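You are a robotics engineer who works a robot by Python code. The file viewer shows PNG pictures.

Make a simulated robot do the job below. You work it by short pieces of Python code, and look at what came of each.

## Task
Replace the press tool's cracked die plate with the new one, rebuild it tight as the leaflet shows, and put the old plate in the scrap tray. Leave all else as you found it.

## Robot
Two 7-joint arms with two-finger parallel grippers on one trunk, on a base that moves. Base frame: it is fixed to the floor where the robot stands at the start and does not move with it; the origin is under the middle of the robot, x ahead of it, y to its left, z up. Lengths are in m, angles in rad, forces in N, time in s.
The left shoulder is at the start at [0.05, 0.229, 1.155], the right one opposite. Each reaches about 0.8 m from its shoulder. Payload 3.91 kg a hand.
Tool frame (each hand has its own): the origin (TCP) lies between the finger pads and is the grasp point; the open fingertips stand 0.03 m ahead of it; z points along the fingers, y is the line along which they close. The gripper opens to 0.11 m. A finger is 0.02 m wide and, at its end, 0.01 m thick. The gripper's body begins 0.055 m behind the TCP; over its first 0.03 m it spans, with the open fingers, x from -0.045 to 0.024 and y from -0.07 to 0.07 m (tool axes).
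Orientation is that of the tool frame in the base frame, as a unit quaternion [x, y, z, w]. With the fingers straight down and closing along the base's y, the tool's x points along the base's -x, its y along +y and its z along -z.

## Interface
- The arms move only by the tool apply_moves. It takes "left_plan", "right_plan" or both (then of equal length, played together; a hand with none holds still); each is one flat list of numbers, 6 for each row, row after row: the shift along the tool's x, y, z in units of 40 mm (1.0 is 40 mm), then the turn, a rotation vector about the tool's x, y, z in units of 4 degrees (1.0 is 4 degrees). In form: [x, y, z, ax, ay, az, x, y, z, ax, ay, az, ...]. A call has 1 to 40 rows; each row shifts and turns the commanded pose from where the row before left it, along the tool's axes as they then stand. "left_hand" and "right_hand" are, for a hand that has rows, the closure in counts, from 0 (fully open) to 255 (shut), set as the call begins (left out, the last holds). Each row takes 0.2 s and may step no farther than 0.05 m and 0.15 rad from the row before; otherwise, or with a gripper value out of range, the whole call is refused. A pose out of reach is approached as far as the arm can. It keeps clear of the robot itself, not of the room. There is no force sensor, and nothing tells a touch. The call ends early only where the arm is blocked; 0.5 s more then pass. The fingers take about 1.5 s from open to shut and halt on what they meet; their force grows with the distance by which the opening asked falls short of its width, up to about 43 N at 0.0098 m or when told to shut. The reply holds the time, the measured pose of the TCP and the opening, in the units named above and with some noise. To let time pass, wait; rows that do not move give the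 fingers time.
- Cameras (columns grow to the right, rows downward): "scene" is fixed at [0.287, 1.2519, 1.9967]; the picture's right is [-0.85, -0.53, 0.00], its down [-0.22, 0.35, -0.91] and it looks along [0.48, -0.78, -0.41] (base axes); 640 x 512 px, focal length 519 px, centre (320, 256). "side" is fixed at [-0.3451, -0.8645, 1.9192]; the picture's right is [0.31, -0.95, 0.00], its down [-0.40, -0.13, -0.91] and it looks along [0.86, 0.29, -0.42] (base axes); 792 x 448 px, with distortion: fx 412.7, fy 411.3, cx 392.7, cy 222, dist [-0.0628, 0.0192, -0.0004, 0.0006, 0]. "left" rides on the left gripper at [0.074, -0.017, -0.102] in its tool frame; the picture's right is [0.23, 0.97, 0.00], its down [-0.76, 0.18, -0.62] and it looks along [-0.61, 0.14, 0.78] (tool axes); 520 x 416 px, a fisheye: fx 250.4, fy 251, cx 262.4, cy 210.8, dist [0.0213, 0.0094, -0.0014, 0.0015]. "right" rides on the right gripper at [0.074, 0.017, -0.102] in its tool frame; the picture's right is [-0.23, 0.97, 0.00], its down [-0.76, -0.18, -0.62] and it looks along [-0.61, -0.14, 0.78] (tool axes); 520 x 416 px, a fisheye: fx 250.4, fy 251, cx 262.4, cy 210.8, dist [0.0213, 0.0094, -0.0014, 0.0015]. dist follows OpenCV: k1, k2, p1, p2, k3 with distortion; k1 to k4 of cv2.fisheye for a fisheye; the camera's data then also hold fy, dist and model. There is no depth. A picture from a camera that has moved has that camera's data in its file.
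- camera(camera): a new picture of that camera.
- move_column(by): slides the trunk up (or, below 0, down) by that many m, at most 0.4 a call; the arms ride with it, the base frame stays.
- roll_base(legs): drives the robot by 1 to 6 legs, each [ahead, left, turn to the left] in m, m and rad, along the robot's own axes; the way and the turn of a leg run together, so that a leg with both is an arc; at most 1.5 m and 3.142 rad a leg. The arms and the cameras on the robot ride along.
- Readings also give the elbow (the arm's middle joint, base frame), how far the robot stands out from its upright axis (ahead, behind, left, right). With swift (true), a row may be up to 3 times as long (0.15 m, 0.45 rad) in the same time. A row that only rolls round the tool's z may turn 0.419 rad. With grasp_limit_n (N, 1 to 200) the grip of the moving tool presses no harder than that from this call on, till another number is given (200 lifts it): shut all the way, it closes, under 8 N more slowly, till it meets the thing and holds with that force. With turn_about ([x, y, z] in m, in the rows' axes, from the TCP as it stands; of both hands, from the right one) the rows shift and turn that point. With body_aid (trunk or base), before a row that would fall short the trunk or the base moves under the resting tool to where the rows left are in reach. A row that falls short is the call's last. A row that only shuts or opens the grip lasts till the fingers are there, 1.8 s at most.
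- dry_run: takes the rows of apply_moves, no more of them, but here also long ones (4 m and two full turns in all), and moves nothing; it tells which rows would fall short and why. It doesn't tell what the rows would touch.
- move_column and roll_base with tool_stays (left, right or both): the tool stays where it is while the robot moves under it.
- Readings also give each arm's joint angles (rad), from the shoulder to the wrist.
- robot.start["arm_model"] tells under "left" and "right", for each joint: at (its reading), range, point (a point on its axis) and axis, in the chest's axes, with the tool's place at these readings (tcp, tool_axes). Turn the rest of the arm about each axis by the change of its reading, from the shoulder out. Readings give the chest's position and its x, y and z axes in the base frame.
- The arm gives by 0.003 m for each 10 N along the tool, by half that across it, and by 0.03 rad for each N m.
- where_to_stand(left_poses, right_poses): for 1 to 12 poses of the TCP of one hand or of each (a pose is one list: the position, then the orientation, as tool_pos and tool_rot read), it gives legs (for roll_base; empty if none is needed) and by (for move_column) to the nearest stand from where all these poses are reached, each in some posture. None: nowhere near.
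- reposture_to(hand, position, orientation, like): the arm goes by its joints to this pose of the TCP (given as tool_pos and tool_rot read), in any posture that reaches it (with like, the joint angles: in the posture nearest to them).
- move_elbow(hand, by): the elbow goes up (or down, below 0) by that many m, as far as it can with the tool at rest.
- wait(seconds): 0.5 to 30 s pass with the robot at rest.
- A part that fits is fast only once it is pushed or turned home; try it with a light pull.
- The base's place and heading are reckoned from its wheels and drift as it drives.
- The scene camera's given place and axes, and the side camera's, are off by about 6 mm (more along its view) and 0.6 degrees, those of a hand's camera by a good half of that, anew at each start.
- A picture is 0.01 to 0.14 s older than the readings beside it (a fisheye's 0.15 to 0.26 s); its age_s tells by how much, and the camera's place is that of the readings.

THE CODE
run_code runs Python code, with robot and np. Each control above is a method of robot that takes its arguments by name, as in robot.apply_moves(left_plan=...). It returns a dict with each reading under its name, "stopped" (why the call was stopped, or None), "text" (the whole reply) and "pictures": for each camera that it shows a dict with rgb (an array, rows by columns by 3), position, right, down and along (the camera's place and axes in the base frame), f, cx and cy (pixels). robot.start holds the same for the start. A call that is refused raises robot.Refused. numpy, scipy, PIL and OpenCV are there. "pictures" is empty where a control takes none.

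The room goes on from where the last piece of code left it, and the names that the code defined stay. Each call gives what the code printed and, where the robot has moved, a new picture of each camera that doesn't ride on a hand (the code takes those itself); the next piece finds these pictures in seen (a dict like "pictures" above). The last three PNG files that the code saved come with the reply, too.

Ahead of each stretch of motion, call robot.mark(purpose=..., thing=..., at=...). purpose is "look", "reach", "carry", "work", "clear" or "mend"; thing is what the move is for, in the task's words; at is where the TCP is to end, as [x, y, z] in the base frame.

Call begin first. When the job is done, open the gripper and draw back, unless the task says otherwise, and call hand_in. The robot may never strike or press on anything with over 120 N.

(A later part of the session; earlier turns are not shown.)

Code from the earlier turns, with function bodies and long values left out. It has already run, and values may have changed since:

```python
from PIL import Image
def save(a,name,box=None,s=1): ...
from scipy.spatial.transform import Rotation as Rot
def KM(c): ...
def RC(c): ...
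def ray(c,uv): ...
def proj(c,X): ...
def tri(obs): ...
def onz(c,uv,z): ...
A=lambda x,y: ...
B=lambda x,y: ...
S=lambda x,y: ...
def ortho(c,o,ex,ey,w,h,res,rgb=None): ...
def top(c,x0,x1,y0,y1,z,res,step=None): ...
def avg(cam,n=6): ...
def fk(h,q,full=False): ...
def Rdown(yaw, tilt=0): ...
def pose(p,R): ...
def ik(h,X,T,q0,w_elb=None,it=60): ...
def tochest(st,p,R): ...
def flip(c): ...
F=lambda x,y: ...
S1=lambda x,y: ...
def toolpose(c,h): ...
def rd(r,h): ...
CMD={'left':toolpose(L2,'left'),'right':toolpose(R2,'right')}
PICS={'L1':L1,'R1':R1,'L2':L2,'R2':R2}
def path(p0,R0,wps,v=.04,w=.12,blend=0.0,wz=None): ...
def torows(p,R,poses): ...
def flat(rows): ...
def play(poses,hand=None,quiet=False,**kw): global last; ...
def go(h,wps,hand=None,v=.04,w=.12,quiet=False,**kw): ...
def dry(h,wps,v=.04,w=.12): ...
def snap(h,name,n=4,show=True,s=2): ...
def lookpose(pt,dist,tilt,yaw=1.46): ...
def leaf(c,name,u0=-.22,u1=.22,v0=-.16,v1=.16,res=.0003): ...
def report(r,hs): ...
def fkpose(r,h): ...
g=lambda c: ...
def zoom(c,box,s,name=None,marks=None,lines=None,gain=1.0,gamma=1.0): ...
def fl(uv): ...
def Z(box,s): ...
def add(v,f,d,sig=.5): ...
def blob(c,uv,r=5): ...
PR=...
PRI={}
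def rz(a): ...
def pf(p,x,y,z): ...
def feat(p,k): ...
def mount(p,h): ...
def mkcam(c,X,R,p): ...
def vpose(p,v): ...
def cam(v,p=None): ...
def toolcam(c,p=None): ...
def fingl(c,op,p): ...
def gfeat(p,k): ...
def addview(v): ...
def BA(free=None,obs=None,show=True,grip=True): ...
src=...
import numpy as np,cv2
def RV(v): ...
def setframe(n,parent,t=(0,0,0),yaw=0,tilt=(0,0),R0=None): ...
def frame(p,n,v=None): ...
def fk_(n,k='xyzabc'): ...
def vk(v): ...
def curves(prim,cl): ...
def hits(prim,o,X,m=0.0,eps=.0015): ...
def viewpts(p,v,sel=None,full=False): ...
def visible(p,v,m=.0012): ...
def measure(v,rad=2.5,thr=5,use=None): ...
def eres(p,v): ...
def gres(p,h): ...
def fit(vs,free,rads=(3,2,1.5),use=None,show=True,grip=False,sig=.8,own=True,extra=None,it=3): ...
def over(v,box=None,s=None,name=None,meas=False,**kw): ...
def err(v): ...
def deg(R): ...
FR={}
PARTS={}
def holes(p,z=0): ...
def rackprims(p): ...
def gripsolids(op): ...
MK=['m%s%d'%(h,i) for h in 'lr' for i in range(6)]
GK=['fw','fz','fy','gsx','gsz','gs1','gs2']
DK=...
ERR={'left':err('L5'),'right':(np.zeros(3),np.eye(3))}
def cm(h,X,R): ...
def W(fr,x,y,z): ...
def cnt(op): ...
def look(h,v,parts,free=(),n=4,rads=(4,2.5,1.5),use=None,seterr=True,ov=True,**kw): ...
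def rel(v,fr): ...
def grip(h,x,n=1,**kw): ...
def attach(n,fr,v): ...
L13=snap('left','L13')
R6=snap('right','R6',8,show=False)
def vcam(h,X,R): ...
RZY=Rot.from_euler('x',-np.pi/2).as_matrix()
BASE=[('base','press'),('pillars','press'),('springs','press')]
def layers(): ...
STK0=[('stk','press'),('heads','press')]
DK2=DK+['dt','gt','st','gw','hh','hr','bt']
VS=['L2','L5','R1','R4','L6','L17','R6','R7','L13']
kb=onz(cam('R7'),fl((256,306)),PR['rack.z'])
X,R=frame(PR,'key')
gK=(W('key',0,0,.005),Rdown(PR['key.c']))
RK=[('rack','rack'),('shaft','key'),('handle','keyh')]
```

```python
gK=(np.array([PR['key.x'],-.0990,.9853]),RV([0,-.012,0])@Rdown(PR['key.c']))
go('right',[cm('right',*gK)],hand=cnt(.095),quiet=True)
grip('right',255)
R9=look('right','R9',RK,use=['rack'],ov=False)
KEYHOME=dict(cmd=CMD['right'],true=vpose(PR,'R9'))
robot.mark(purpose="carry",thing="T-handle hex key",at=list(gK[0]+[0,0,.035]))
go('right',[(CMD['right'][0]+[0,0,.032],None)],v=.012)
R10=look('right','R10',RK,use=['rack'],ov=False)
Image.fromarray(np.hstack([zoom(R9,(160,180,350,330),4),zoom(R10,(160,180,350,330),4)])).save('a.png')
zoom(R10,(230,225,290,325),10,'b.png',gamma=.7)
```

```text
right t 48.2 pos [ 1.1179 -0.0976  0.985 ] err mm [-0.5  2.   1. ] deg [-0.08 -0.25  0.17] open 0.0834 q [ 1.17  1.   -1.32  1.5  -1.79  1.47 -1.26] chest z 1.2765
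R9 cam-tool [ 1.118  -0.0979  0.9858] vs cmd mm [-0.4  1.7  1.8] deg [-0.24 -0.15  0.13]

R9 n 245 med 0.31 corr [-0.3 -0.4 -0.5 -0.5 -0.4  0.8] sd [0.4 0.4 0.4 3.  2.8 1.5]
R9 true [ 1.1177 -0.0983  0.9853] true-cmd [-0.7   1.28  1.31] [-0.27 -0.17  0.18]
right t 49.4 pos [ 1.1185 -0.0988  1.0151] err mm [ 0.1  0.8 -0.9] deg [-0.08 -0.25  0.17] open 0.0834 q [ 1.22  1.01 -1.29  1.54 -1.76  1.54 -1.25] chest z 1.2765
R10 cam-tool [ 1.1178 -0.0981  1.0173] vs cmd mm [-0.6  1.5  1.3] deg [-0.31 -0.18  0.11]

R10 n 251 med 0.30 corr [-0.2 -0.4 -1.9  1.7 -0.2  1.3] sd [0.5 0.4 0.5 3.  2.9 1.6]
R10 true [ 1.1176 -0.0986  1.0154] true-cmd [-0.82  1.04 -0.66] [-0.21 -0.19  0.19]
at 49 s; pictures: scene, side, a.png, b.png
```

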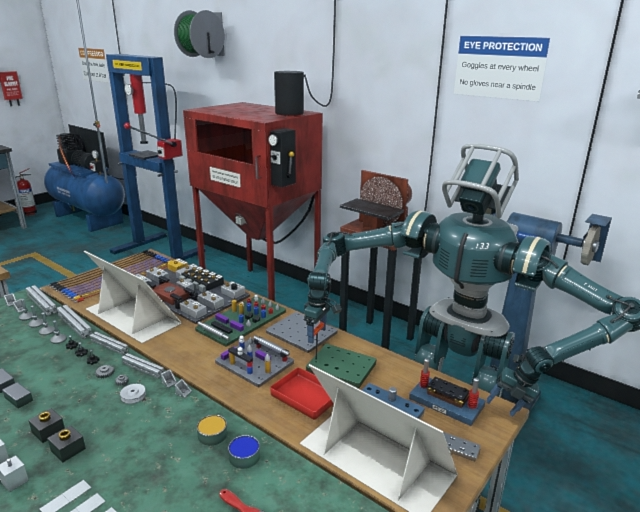

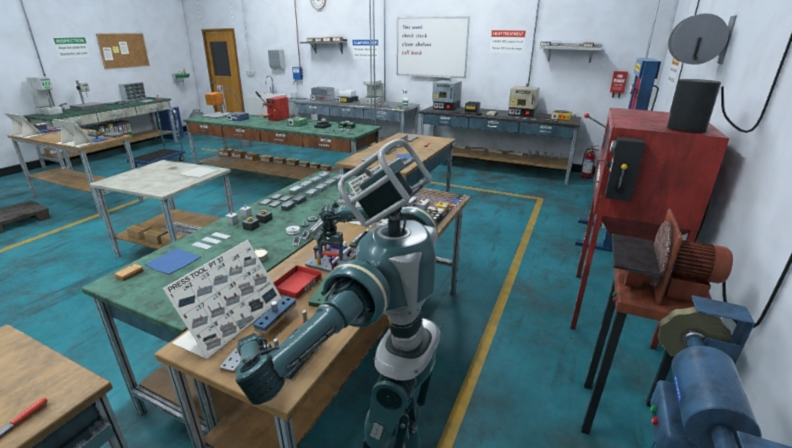

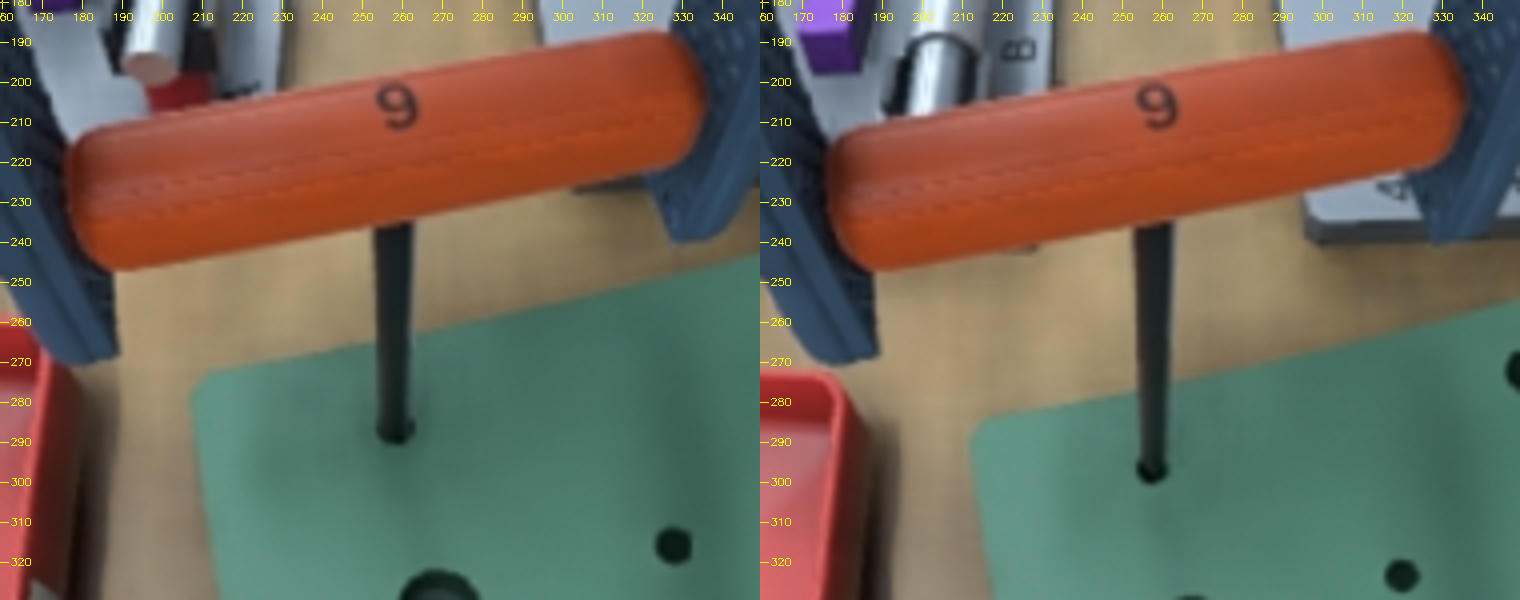

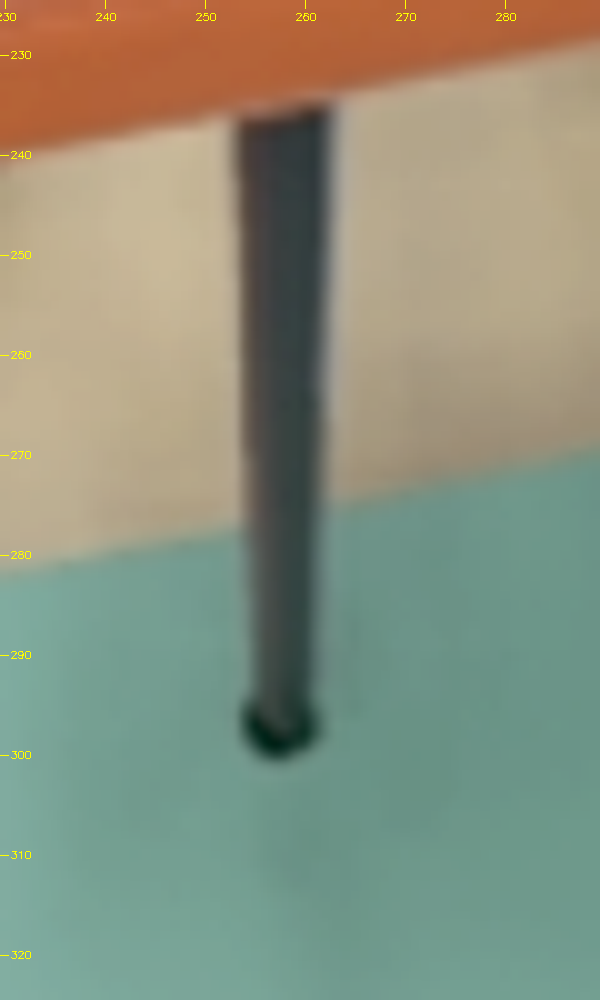

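```python
def yawof(R): return np.arctan2(-R[1,0],-R[0,0])
def dryp(h,ps):
    rr=robot.dry_run(**{h+'_plan':flat(torows(*CMD[h],ps))});print(len(ps),rr['text'].replace('\n',' | '));return rr
for nm,s in(('R',W('sR',0,0,0)),('L',W('sL',0,0,0))):
    p=s+[0,0,.133]
    for y0 in(-3.2,-3.45):
        ps=[(np.array([.95,-.1,1.07]),Rdown(-.5)),(np.array([.8,-.11,1.075]),Rdown(-1.6)),(p,Rdown(-2.6)),(p,Rdown(y0))]+[(p,Rdown(y0+k*np.pi/4)) for k in range(1,9)]
        print(nm,y0,end=' ');dryp('right',ps)
```

```text
R -3.2 12 right hand would fall short: row 12 (row 12: joint 7 at its end (1 is at the shoulder); short by 0.0 m and 0.244 rad; another posture of the arm reaches the last pose; with body_aid the robot looks for a place from which the rows are in reach)
R -3.45 12 every row is in reach
L -3.2 12 right hand would fall short: row 12 (row 12: joint 7 at its end (1 is at the shoulder); short by 0.0 m and 0.157 rad; another posture of the arm reaches the last pose; with body_aid the robot looks for a place from which the rows are in reach)
L -3.45 12 right hand would fall short: row 4 (row 4: joint 6, 7 at its end (1 is at the shoulder); short by 0.001 m and 0.14 rad; another posture of the arm reaches the last pose; with body_aid the robot looks for a place from which the rows are in reach)
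at 49 s; pictures: scene, side
```

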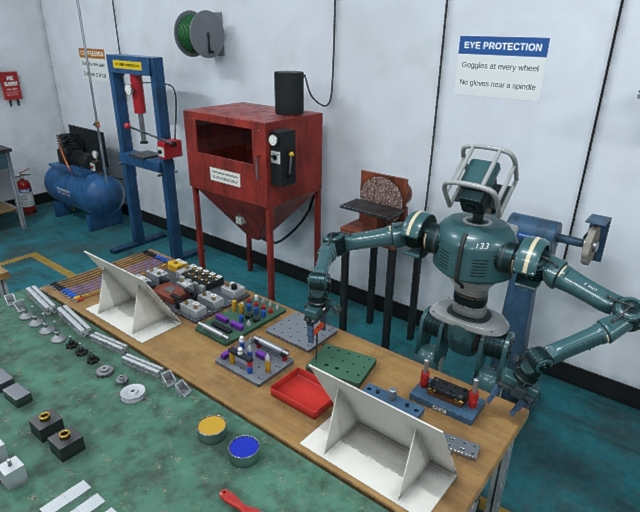

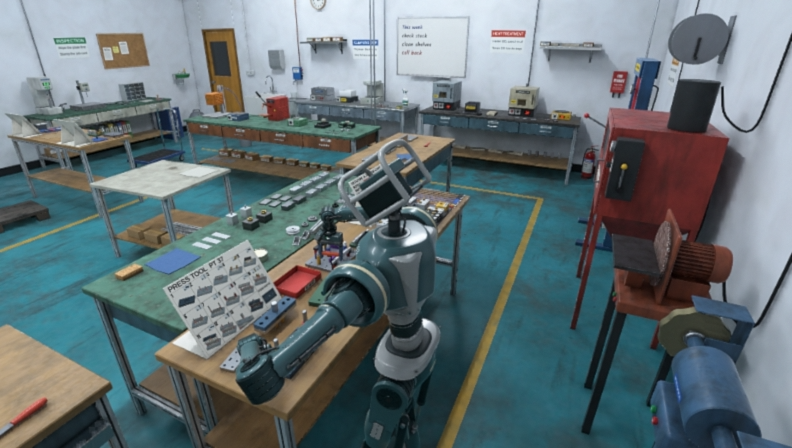

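```python
sRw=W('sR',0,0,0);sLw=W('sL',0,0,0)
Y0=-2.95
tg=cm('right',sRw+[0,0,.133+.012],Rdown(Y0))
robot.mark(purpose="carry",thing="T-handle hex key to the right stripper screw",at=list(tg[0]))
c0=CMD['right'][0]
wps=[(c0+[-.02,0,.03],Rdown(-.15)),([.95,-.10,1.078],Rdown(-1.3)),([.76,-.108,1.08],Rdown(-2.45)),([.71,-.13,1.075],Rdown(-2.85)),(tg[0],tg[1],.015)]
go('right',wps,w=.14)
attach('keyH','key','R8');PR['keyH.x']=PR['keyH.y']=0;FR['keyH']=('tool',Rdown(0).T);PR['keyH.z']=.005
setframe('keyHh','keyH',R0=RZY);PR['kL']=.128
LOWS=BASE+STK0
R11=look('right','R11',LOWS+[('shaft','keyH'),('handle','keyHh')],use=['base','pillars','stk','heads'],rads=(5,3,1.5),n=6)
L18=snap('left','L18',8,show=False)
zoom(L18,(400,270,520,380),9,'b.png',gamma=.75)
```

```text
right t 54.5 pos [ 0.6969 -0.1522  1.0623] err mm [-0.5 -0.3 -1.8] deg [-0.1  -0.06  0.12] open 0.0834 q [ 1.3   0.09 -1.36  1.63 -1.84  1.77  2.76] chest z 1.2793
R11 cam-tool [ 0.6969 -0.1523  1.0627] vs cmd mm [-0.5 -0.4 -1.3] deg [-0.1  -0.23  0.05]

R11 n 225 med 0.24 corr [ 0.5  0.5  0.6  0.2 -3.1  0.2] sd [0.4 0.4 0.6 2.4 2.5 2.2]
R11 true [ 0.6974 -0.1518  1.0634] true-cmd [ 0.01  0.15 -0.67] [-0.08 -0.41  0.06]
L18 cam-tool [ 0.4681 -0.1692  0.9263] vs cmd mm [0.1 0.8 1.3] deg [-0.04 -0.05  0.03]
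at 55 s; pictures: scene, side, R11o.png, b.png
```

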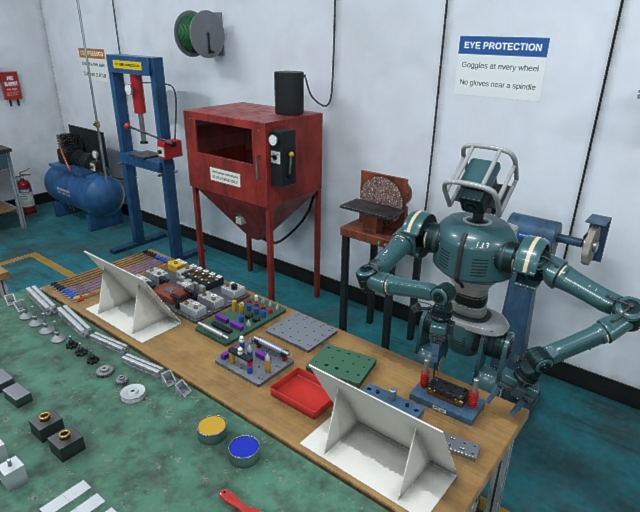

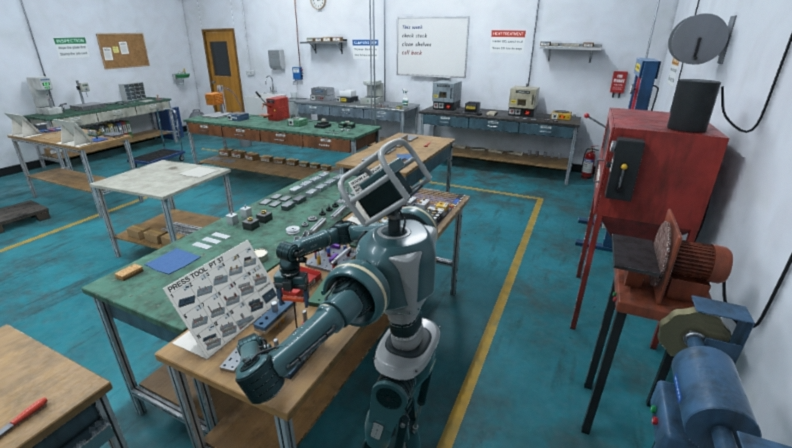

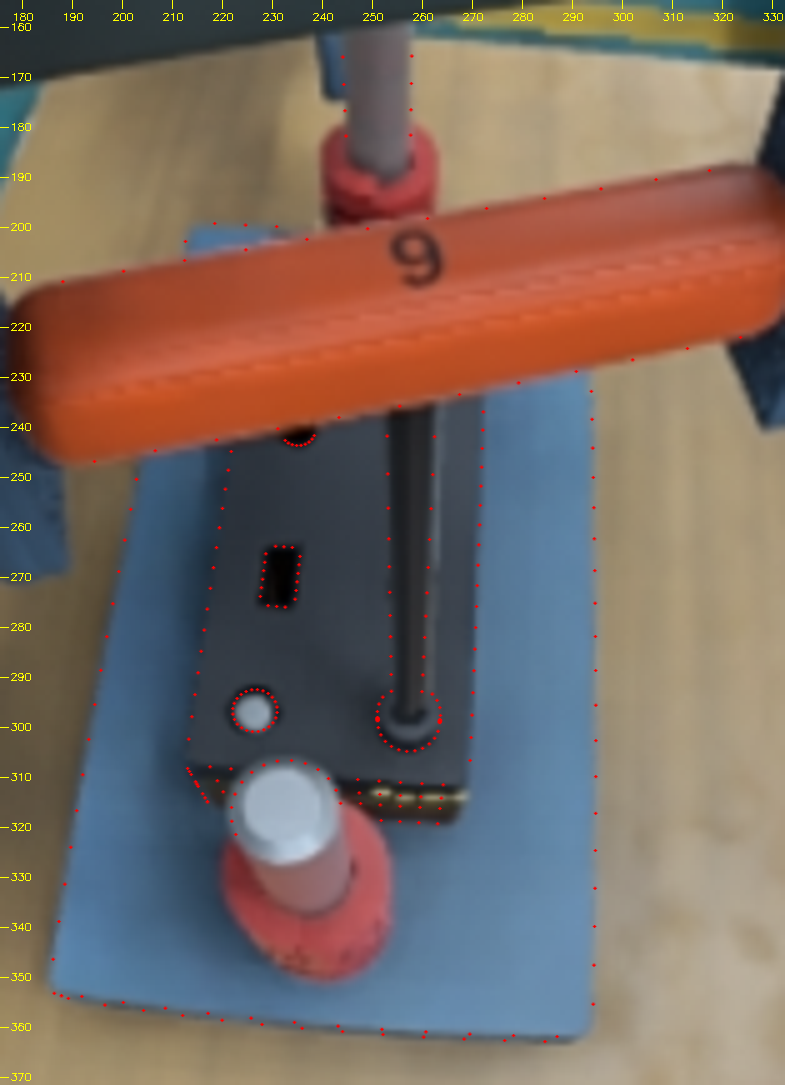

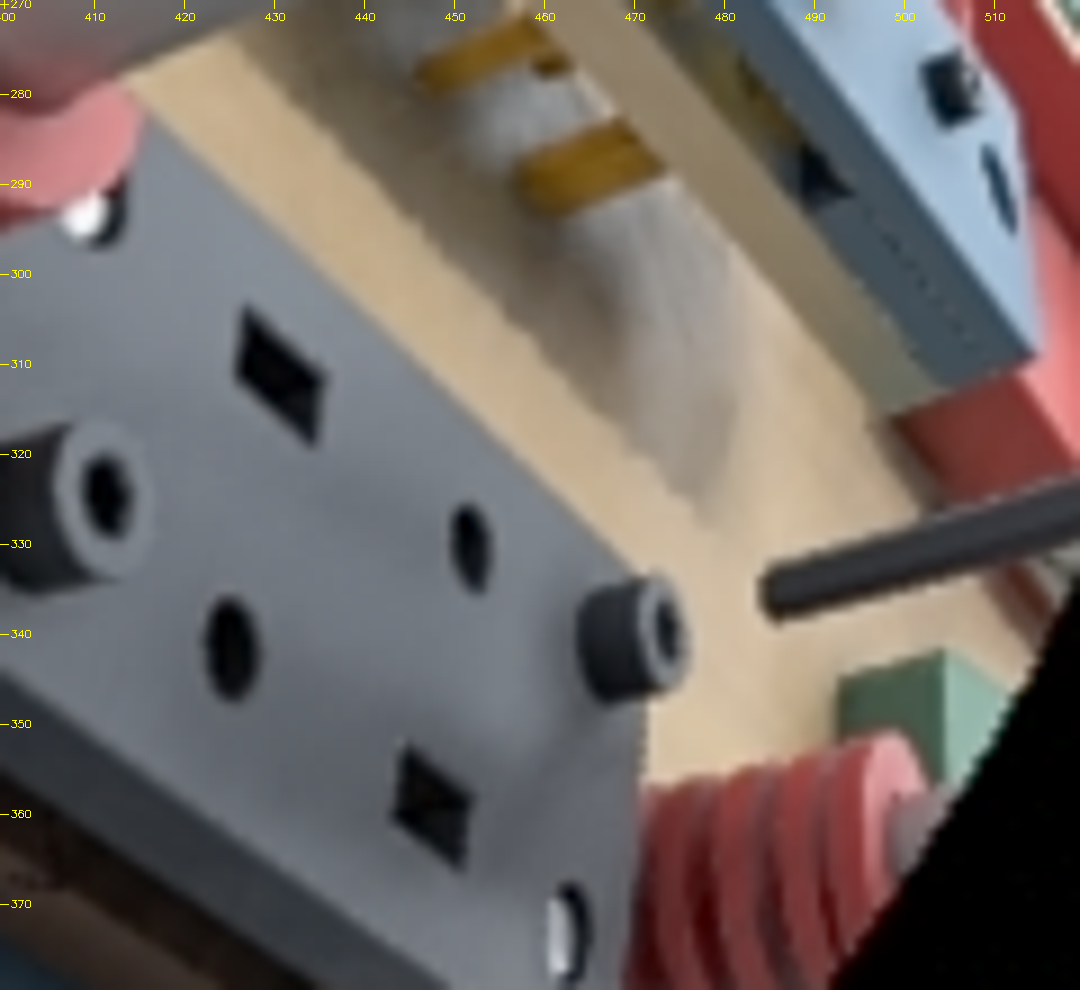

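```python
src=src.replace("def frame(p,n,v=None):\n","def frame(p,n,v=None):\n    if '@' in n: n,v=n.split('@')\n")
src=src.replace("if not any(FR[f][0]=='tool:'+v for f in FR)}","if not any(fr.endswith('@'+v) for u in vs for _,fr in PICS[u]['parts'])}")
_g=gripsolids;exec(src);gripsolids=_g
PARTS['shaft']=lambda p:[('cyl',0,0,-p['kL'],-.009,p['ksr'],'sb')]
def obs(v,parts,n=6):
    """picture from the resting left hand, pose carried over from the last one"""
    global OBSLAST
    c=snap('left',v,n,show=False) if v not in PICS else PICS[v]
    c['parts']=list(parts);c['tp']=toolpose(c,'left');addview(v);X,R=vpose(PR,OBSLAST)
    for k,x in zip(vk(v),np.r_[X-c['tp'][0],Rot.from_matrix(R@c['tp'][1].T).as_rotvec()]): PR[k]=float(x)
    OBSLAST=v;return c
OBSLAST='L17'
obs('L18',LOWS+[('shaft','keyH@R11')])
PRI.update({'keyH.x':(0,.001),'keyH.y':(0,.0005),'keyH.z':(.005,.0008),'keyH.a':(0,.02),'keyH.b':(0,.02),'keyH.c':(0,.02),'kL':(.128,.005)})
PR['kL']=.125
fit(['L18'],[],rads=(2,1.5),use=['base','pillars','stk','heads'])
fit(['R11','L18'],fk_('keyH')+['kL','ksr'],rads=(4,2.5,1.5))
def tip(v):
    t,R=frame(PR,'keyH',v);return t+R@[0,0,-PR['kL']]
def topress(X):
    t,R=frame(PR,'press');return R.T@(X-t)
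print('tip-screw',(tip('R11')-W('sR',0,0,0))*1e3)
X,R=vpose(PR,'R11');print('tip in tool',R.T@(tip('R11')-X)*1e3)
over('L18',(450,310,520,365),14,meas=True,gamma=.75);over('R11',(215,230,295,330),10,meas=True,gamma=.6)
```

```text
L18 n 443 med 0.20 corr [ 1.5 -0.8  0.5  0.7 -0.5  1.8] sd [0.2 0.2 0.3 2.2 1.5 1.2]
keyH.x=0.12(0.42) keyH.y=0.15(0.29) keyH.z=4.70(0.59) keyH.a=10.89(3.65) keyH.b=-18.74(7.87) keyH.c=-1.74(6.38) kL=126.01(0.95) ksr=2.79(0.14)
R11 n 278 med 0.23 corr [ 0.8  0.8  0.7 -1.1 -2.2  1.1] sd [0.4 0.4 0.6 2.3 2.3 2.2]
L18 n 461 med 0.20 corr [ 1.5 -0.8  0.5  1.  -0.3  1.6] sd [0.2 0.2 0.3 2.2 1.5 1.2]
tip-screw [-0.9223  0.2935 14.3461]
tip in tool [ -2.2444  -1.2216 130.6849]
at 55 s; pictures: L18o.png, R11o.png
```

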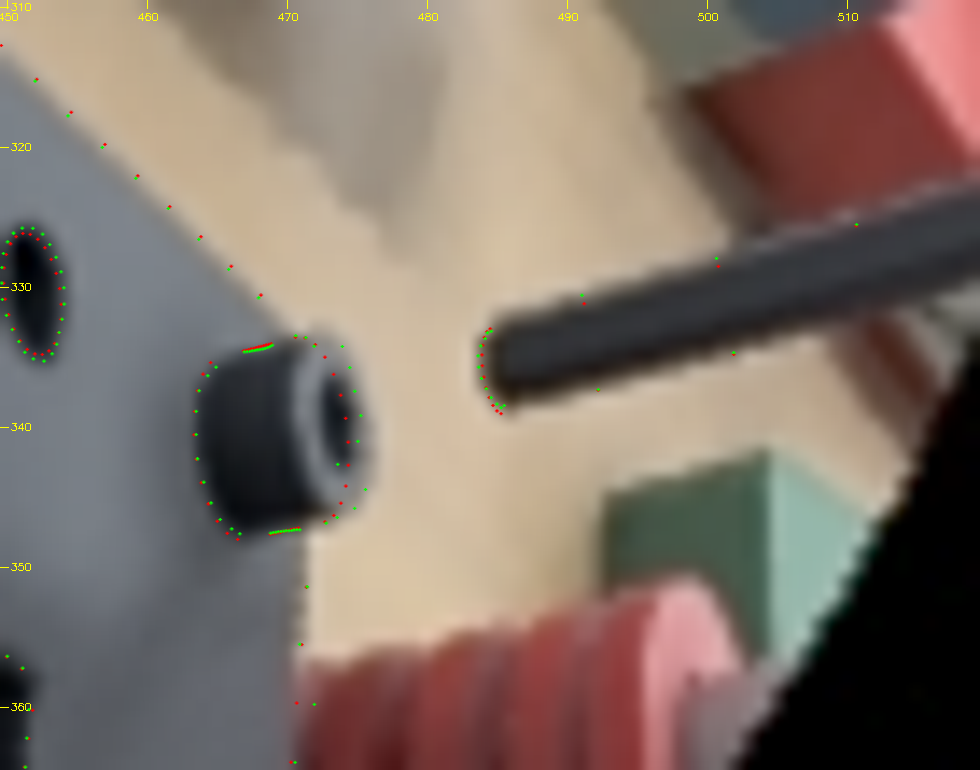

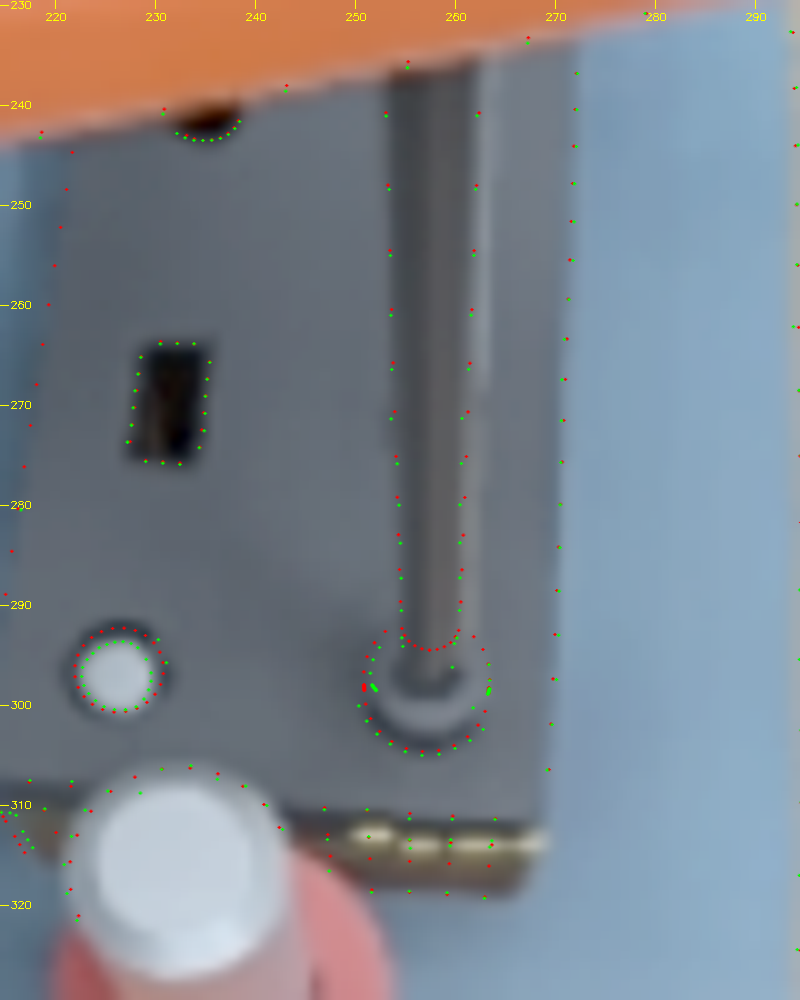

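```python
T1=tri([(cam('R11'),fl((257.6,295.3))),(cam('L18'),fl((485.3,335.5)))]);S1_=tri([(cam('R11'),fl((257.2,296.6))),(cam('L18'),fl((473.3,339.6)))])
print(T1,S1_,'diff',(T1[0]-S1_[0])*1e3,topress(S1_[0])*1e3)
X,R=vpose(PR,'R11');print('tip in tool',R.T@(T1[0]-X)*1e3)
print('left screw',topress(onz(cam('L18'),fl((411.2,324.4)),S1_[0][2]))*1e3)
Image.fromarray(np.hstack([zoom(R10,(245,280,270,310),24,gamma=.55),zoom(R11,(245,280,270,310),24,gamma=.8,gain=2.5)])).save('a.png')
```

```text
(array([ 0.6986, -0.1498,  0.9318]), array([0.9243, 0.9679])) (array([ 0.6966, -0.1508,  0.9201]), array([0.0744, 0.0798])) diff [ 2.0421  0.9636 11.6836] [48.5762 15.9041 45.0978]
tip in tool [  0.8084  -1.4034 131.6421]
left screw [-48.6142 -15.5544  45.0978]
at 55 s; pictures: a.png
```

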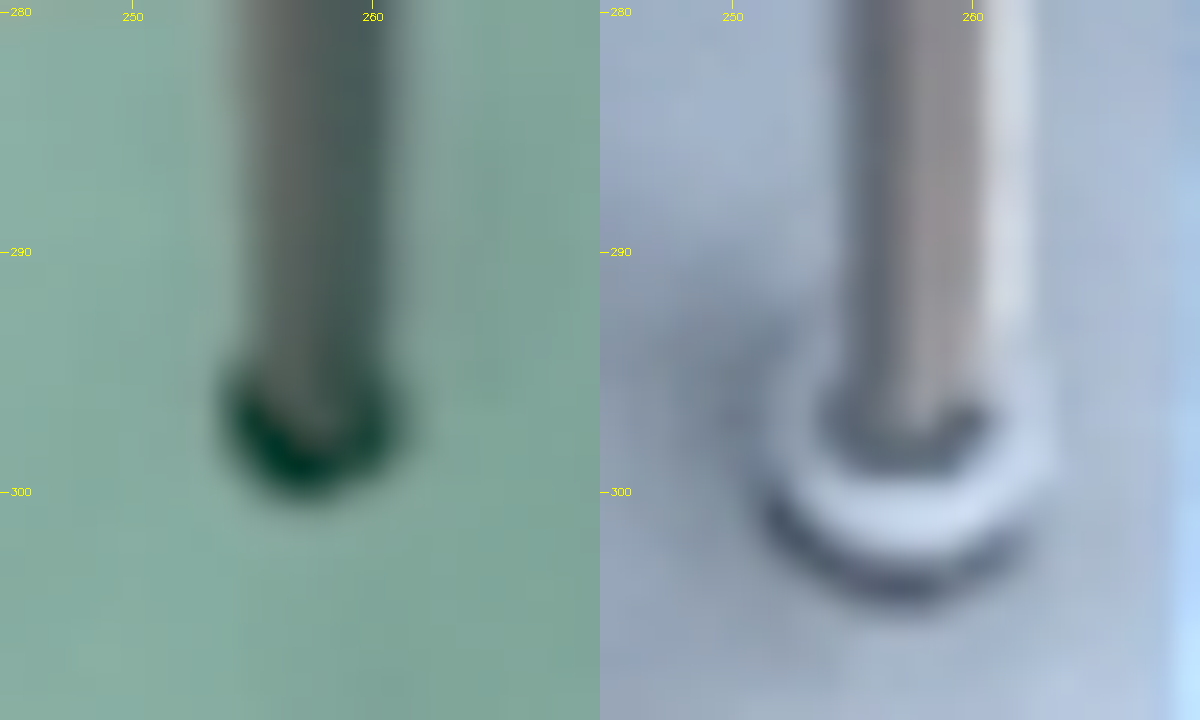

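```python
PR['hh']=.0075;layers()
TIPUV=fl((257.6,294.5))
T1=tri([(cam('R11'),TIPUV),(cam('L18'),fl((485.3,335.5)))]);print(T1,(T1[0]-S1_[0])*1e3)
X,R=vpose(PR,'R11');TIP=R.T@(T1[0]-X);print('tip in tool',TIP*1e3)
ERR['right']=err('R11')
def keyR(yaw):
    """hand attitude with the shaft upright"""
    d=TIP-np.array([0,0,.005]);d/=np.linalg.norm(d);ax=np.cross(d,[0,0,1.])
    return Rdown(yaw)@RV(ax)
def keypose(s,dz,yaw):
    R=keyR(yaw);return cm('right',s+[0,0,dz]-R@TIP,R)
sRw=W('sR',0,0,0);sLw=W('sL',0,0,0);print(sRw,S1_[0])
Y1=Y0+np.radians(30)
robot.mark(purpose="work",thing="right stripper screw (seat the key)",at=list(keypose(sRw,0,Y1)[0]))
go('right',[keypose(sRw,.003,Y1)],v=.004)
def both(n,rparts=None,lparts=None):
    look('right','R%d'%n,rparts or LOWS+[('shaft','keyH'),('handle','keyHh')],use=['base','pillars','stk'],rads=(3,1.5),n=8,ov=False,show=False)
    obs('O%d'%n,lparts or LOWS,8);fit(['O%d'%n],[],rads=(2,1.5),use=['base','pillars','stk'],show=False)
def pair(n,s,name='a.png',gam=.7):
    ims=[]
    for v in('R%d'%n,'O%d'%n):
        u=np.round(fl(proj(cam(v),s))).astype(int)
        ims.append(zoom(PICS[v],(u[0]-16,u[1]-16,u[0]+16,u[1]+16),20,gamma=gam,gain=1.5,marks=[(proj(cam(v),np.array([s])),(255,0,0))]))
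    Image.fromarray(np.hstack(ims)).save(name)
both(12);pair(12,sRw)
X,R=vpose(PR,'R12');print('tip-screw',(X+R@TIP-sRw)*1e3)
```

```text
(array([ 0.698 , -0.15  ,  0.9321]), array([0.7633, 0.8016])) [ 1.3807  0.8434 11.9536]
tip in tool [  0.1371  -1.4106 131.37  ]
[ 0.6966 -0.1509  0.92  ] [ 0.6966 -0.1508  0.9201]
right t 56.1 pos [ 0.6953 -0.1521  1.0543] err mm [-0.9 -0.8 -0.7] deg [ 0.02 -0.36 -0.  ] open 0.0834 q [ 1.32  0.09 -1.41  1.61 -1.81  1.72  2.23] chest z 1.2793
R12 cam-tool [ 0.6943 -0.1502  1.0551] vs cmd mm [-1.9  1.1  0.1] deg [-0.1  -0.2  -0.08]
R12 true [ 0.6959 -0.1509  1.0543] true-cmd [-0.36  0.35 -0.74] [-0.22 -0.36 -0.3 ]
O12 cam-tool [ 0.4682 -0.1693  0.9264] vs cmd mm [0.2 0.7 1.4] deg [-0.04 -0.04  0.03]
tip-screw [-0.6599 -0.23    2.881 ]
at 56 s; pictures: scene, side, a.png
```

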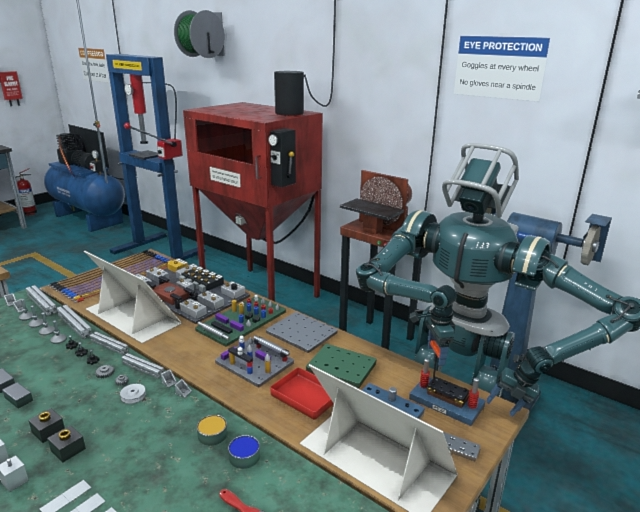

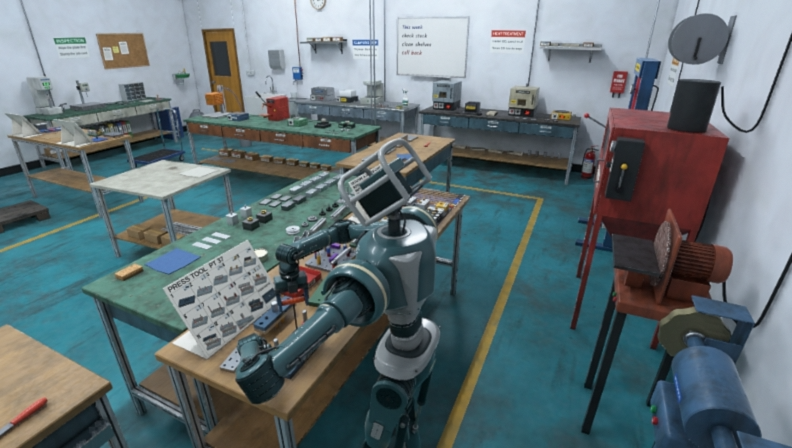

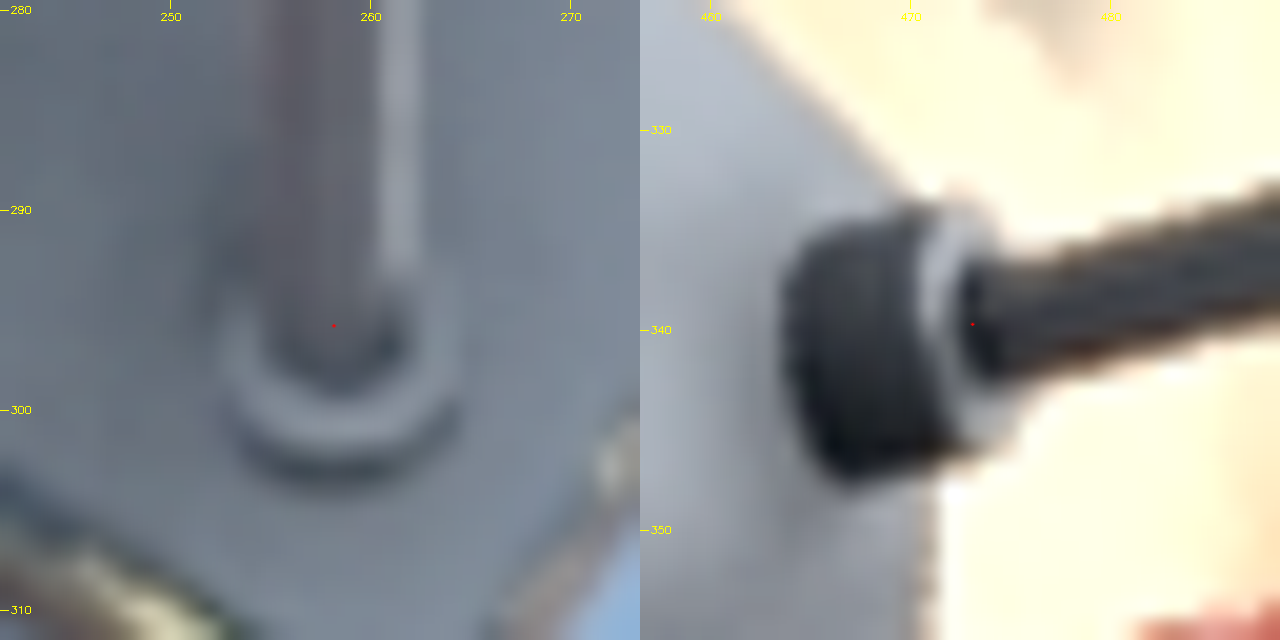

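```python
go('right',[keypose(sRw,.001,Y1),keypose(sRw,-.0055,Y1)],v=.002)
E0=ERR['right']
both(13);pair(13,sRw)
X,R=vpose(PR,'R13');print('tip-screw',(X+R@TIP-sRw)*1e3)
```

```text
right t 57.6 pos [ 0.6977 -0.1497  1.0506] err mm [0.8 1.5 4. ] deg [ 0.21 -0.39  0.19] open 0.0834 q [ 1.32  0.09 -1.41  1.61 -1.82  1.72  2.22] chest z 1.2779
R13 cam-tool [ 0.6951 -0.1499  1.0528] vs cmd mm [-1.8  1.3  6.2] deg [ 0.11 -0.29  0.08]
R13 true [ 0.6967 -0.1509  1.0518] true-cmd [-0.2   0.36  5.24] [ 0.02 -0.5   0.29]
O13 cam-tool [ 0.4683 -0.1697  0.9265] vs cmd mm [0.3 0.3 1.5] deg [-0.   -0.04  0.02]
tip-screw [0.4746 0.539  0.4773]
at 58 s; pictures: scene, side, a.png
```

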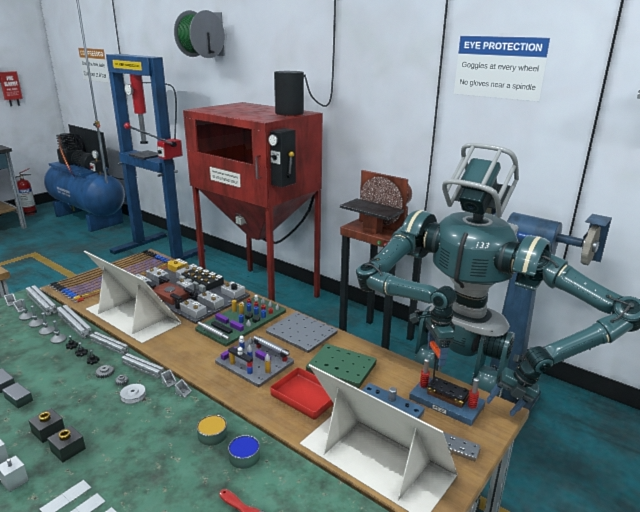

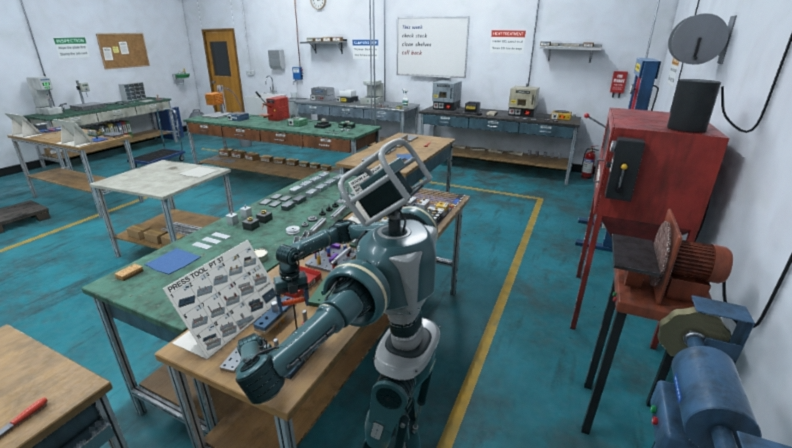

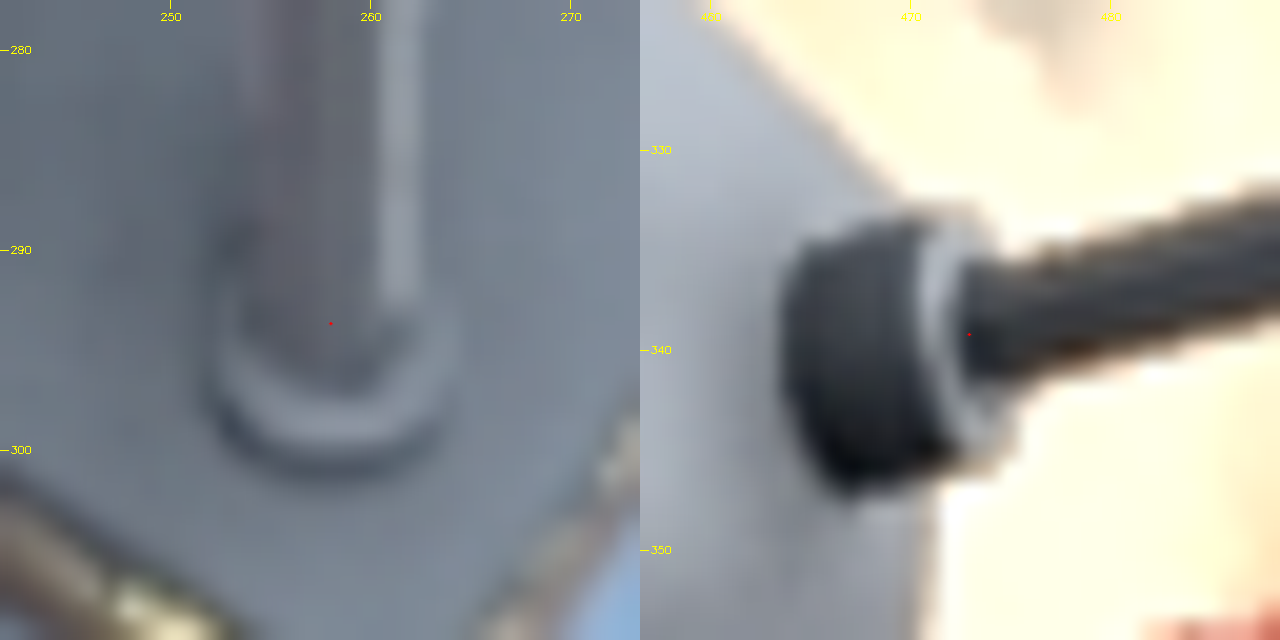

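```python
ERR['right']=(E0[0]+[.0003,.0003,0],E0[1])
def keyturn(s,y0,y1,dz0,dz1,step=.35,hand=None,**kw):
    n=max(1,int(np.ceil(abs(y1-y0)/step)))
    return play({'right':[keypose(s,dz0+(dz1-dz0)*k/n,y0+(y1-y0)*k/n) for k in range(1,n+1)]},{'right':hand},**kw)
go('right',[keypose(sRw,-.003,Y1)],quiet=True)
keyturn(sRw,Y1,Y1+np.radians(60),-.003,-.003,step=.13)
E1=ERR['right'];both(14);pair(14,sRw);ERR['right']=E1
X,R=vpose(PR,'R14');print('tip-screw',(X+R@TIP-sRw)*1e3)
```

```text
right t 60.3 pos [ 0.6954 -0.1499  1.0475] err mm [-1.2  1.7 -1.6] deg [ 0.34 -0.23  0.33] open 0.0834 q [ 1.38  0.1  -1.49  1.62 -1.77  1.65  1.2 ] chest z 1.2797
R14 cam-tool [ 0.696  -0.1499  1.0483] vs cmd mm [-0.6  1.7 -0.8] deg [ 0.33 -0.26  0.1 ]
R14 true [ 0.6962 -0.1511  1.0483] true-cmd [-0.42  0.45 -0.8 ] [ 0.16 -0.35 -0.57]
O14 cam-tool [ 0.468  -0.1692  0.9263] vs cmd mm [0.  0.8 1.3] deg [-0.05 -0.05  0.03]
tip-screw [-0.3737  0.6639 -3.054 ]
at 60 s; pictures: scene, side, a.png
```

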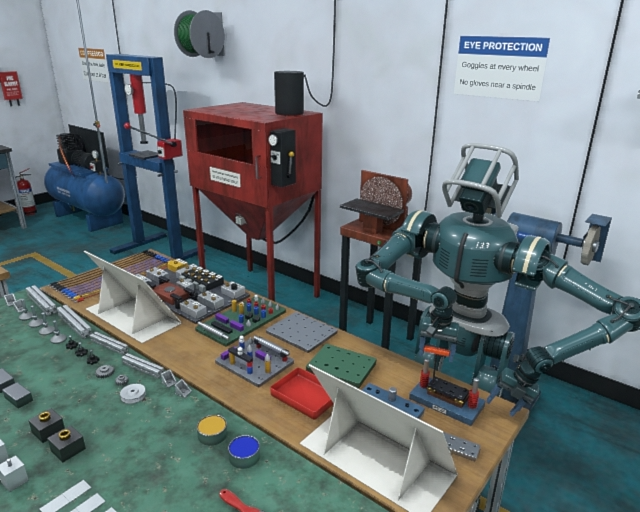

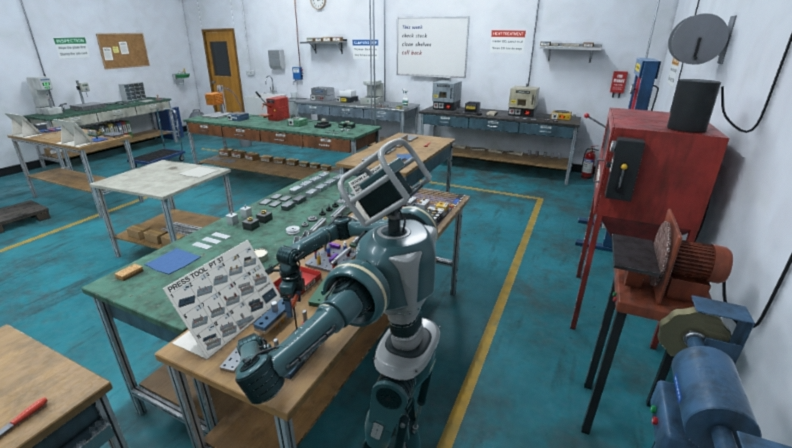

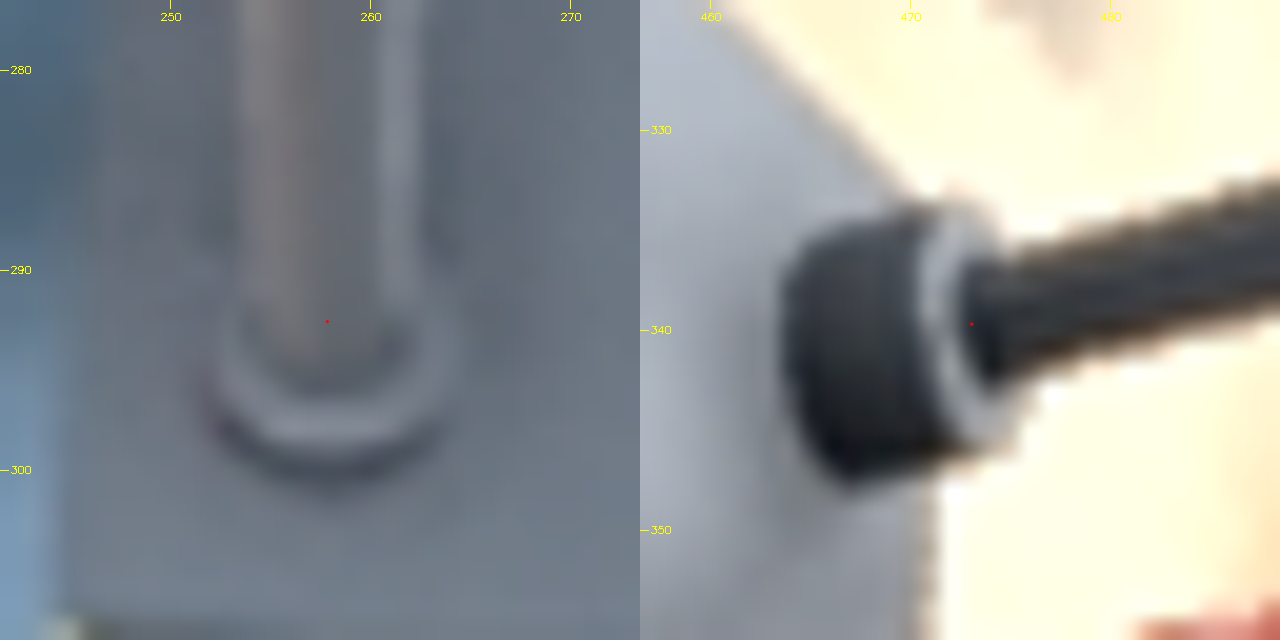

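```python
robot.mark(purpose="work",thing="right stripper screw (unscrew)",at=list(keypose(sRw,0,Y1)[0]))
Y2=Y1+np.radians(60)
keyturn(sRw,Y2,Y2+.28,-.003,-.0055,step=.14)
try:
    keyturn(sRw,Y2+.28,0.5,-.0055,-.005,step=.3)
except robot.Refused as e: print('refused',e)
def headz(v,s):
    setframe('tmpS','press',topress(s));PICS[v]['parts']=BASE+[('stk','press'),('head','tmpS')]
    fit([v],['tmpS.z'],rads=(3,1.5),use=['head'],own=False,show=False);return PR['tmpS.z']*1e3
both(15);pair(15,sRw);ERR['right']=E1
X,R=vpose(PR,'R15');print('tip-screw',(X+R@TIP-sRw)*1e3,yawof(R),headz('O15',sRw),headz('O12',sRw))
```

```text
right t 61.1 pos [ 0.6954 -0.1501  1.0475] err mm [-1.2  1.5  0.9] deg [ 0.39 -0.14  0.01] open 0.0834 q [ 1.39  0.1  -1.5   1.62 -1.76  1.63  0.92] chest z 1.2797
right t 62.9 pos [ 0.6961 -0.1511  1.0491] err mm [-0.6  0.5  2. ] deg [0.22 0.   0.37] open 0.0834 q [ 1.45  0.12 -1.57  1.64 -1.7   1.55 -0.67] chest z 1.2797
R15 cam-tool [ 0.6951 -0.1504  1.0497] vs cmd mm [-1.6  1.2  2.6] deg [ 0.16 -0.05  0.18]
R15 true [ 0.6964 -0.1518  1.0487] true-cmd [-0.3  -0.21  1.58] [ 0.01 -0.31  0.27]
O15 cam-tool [ 0.468  -0.1694  0.9264] vs cmd mm [0.  0.6 1.4] deg [-0.03 -0.05  0.03]
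tip-screw [-0.3686 -0.3507 -2.6771] 0.5099687802786635 45.57947889217039 45.24877878732663
at 63 s; pictures: scene, side, a.png
```

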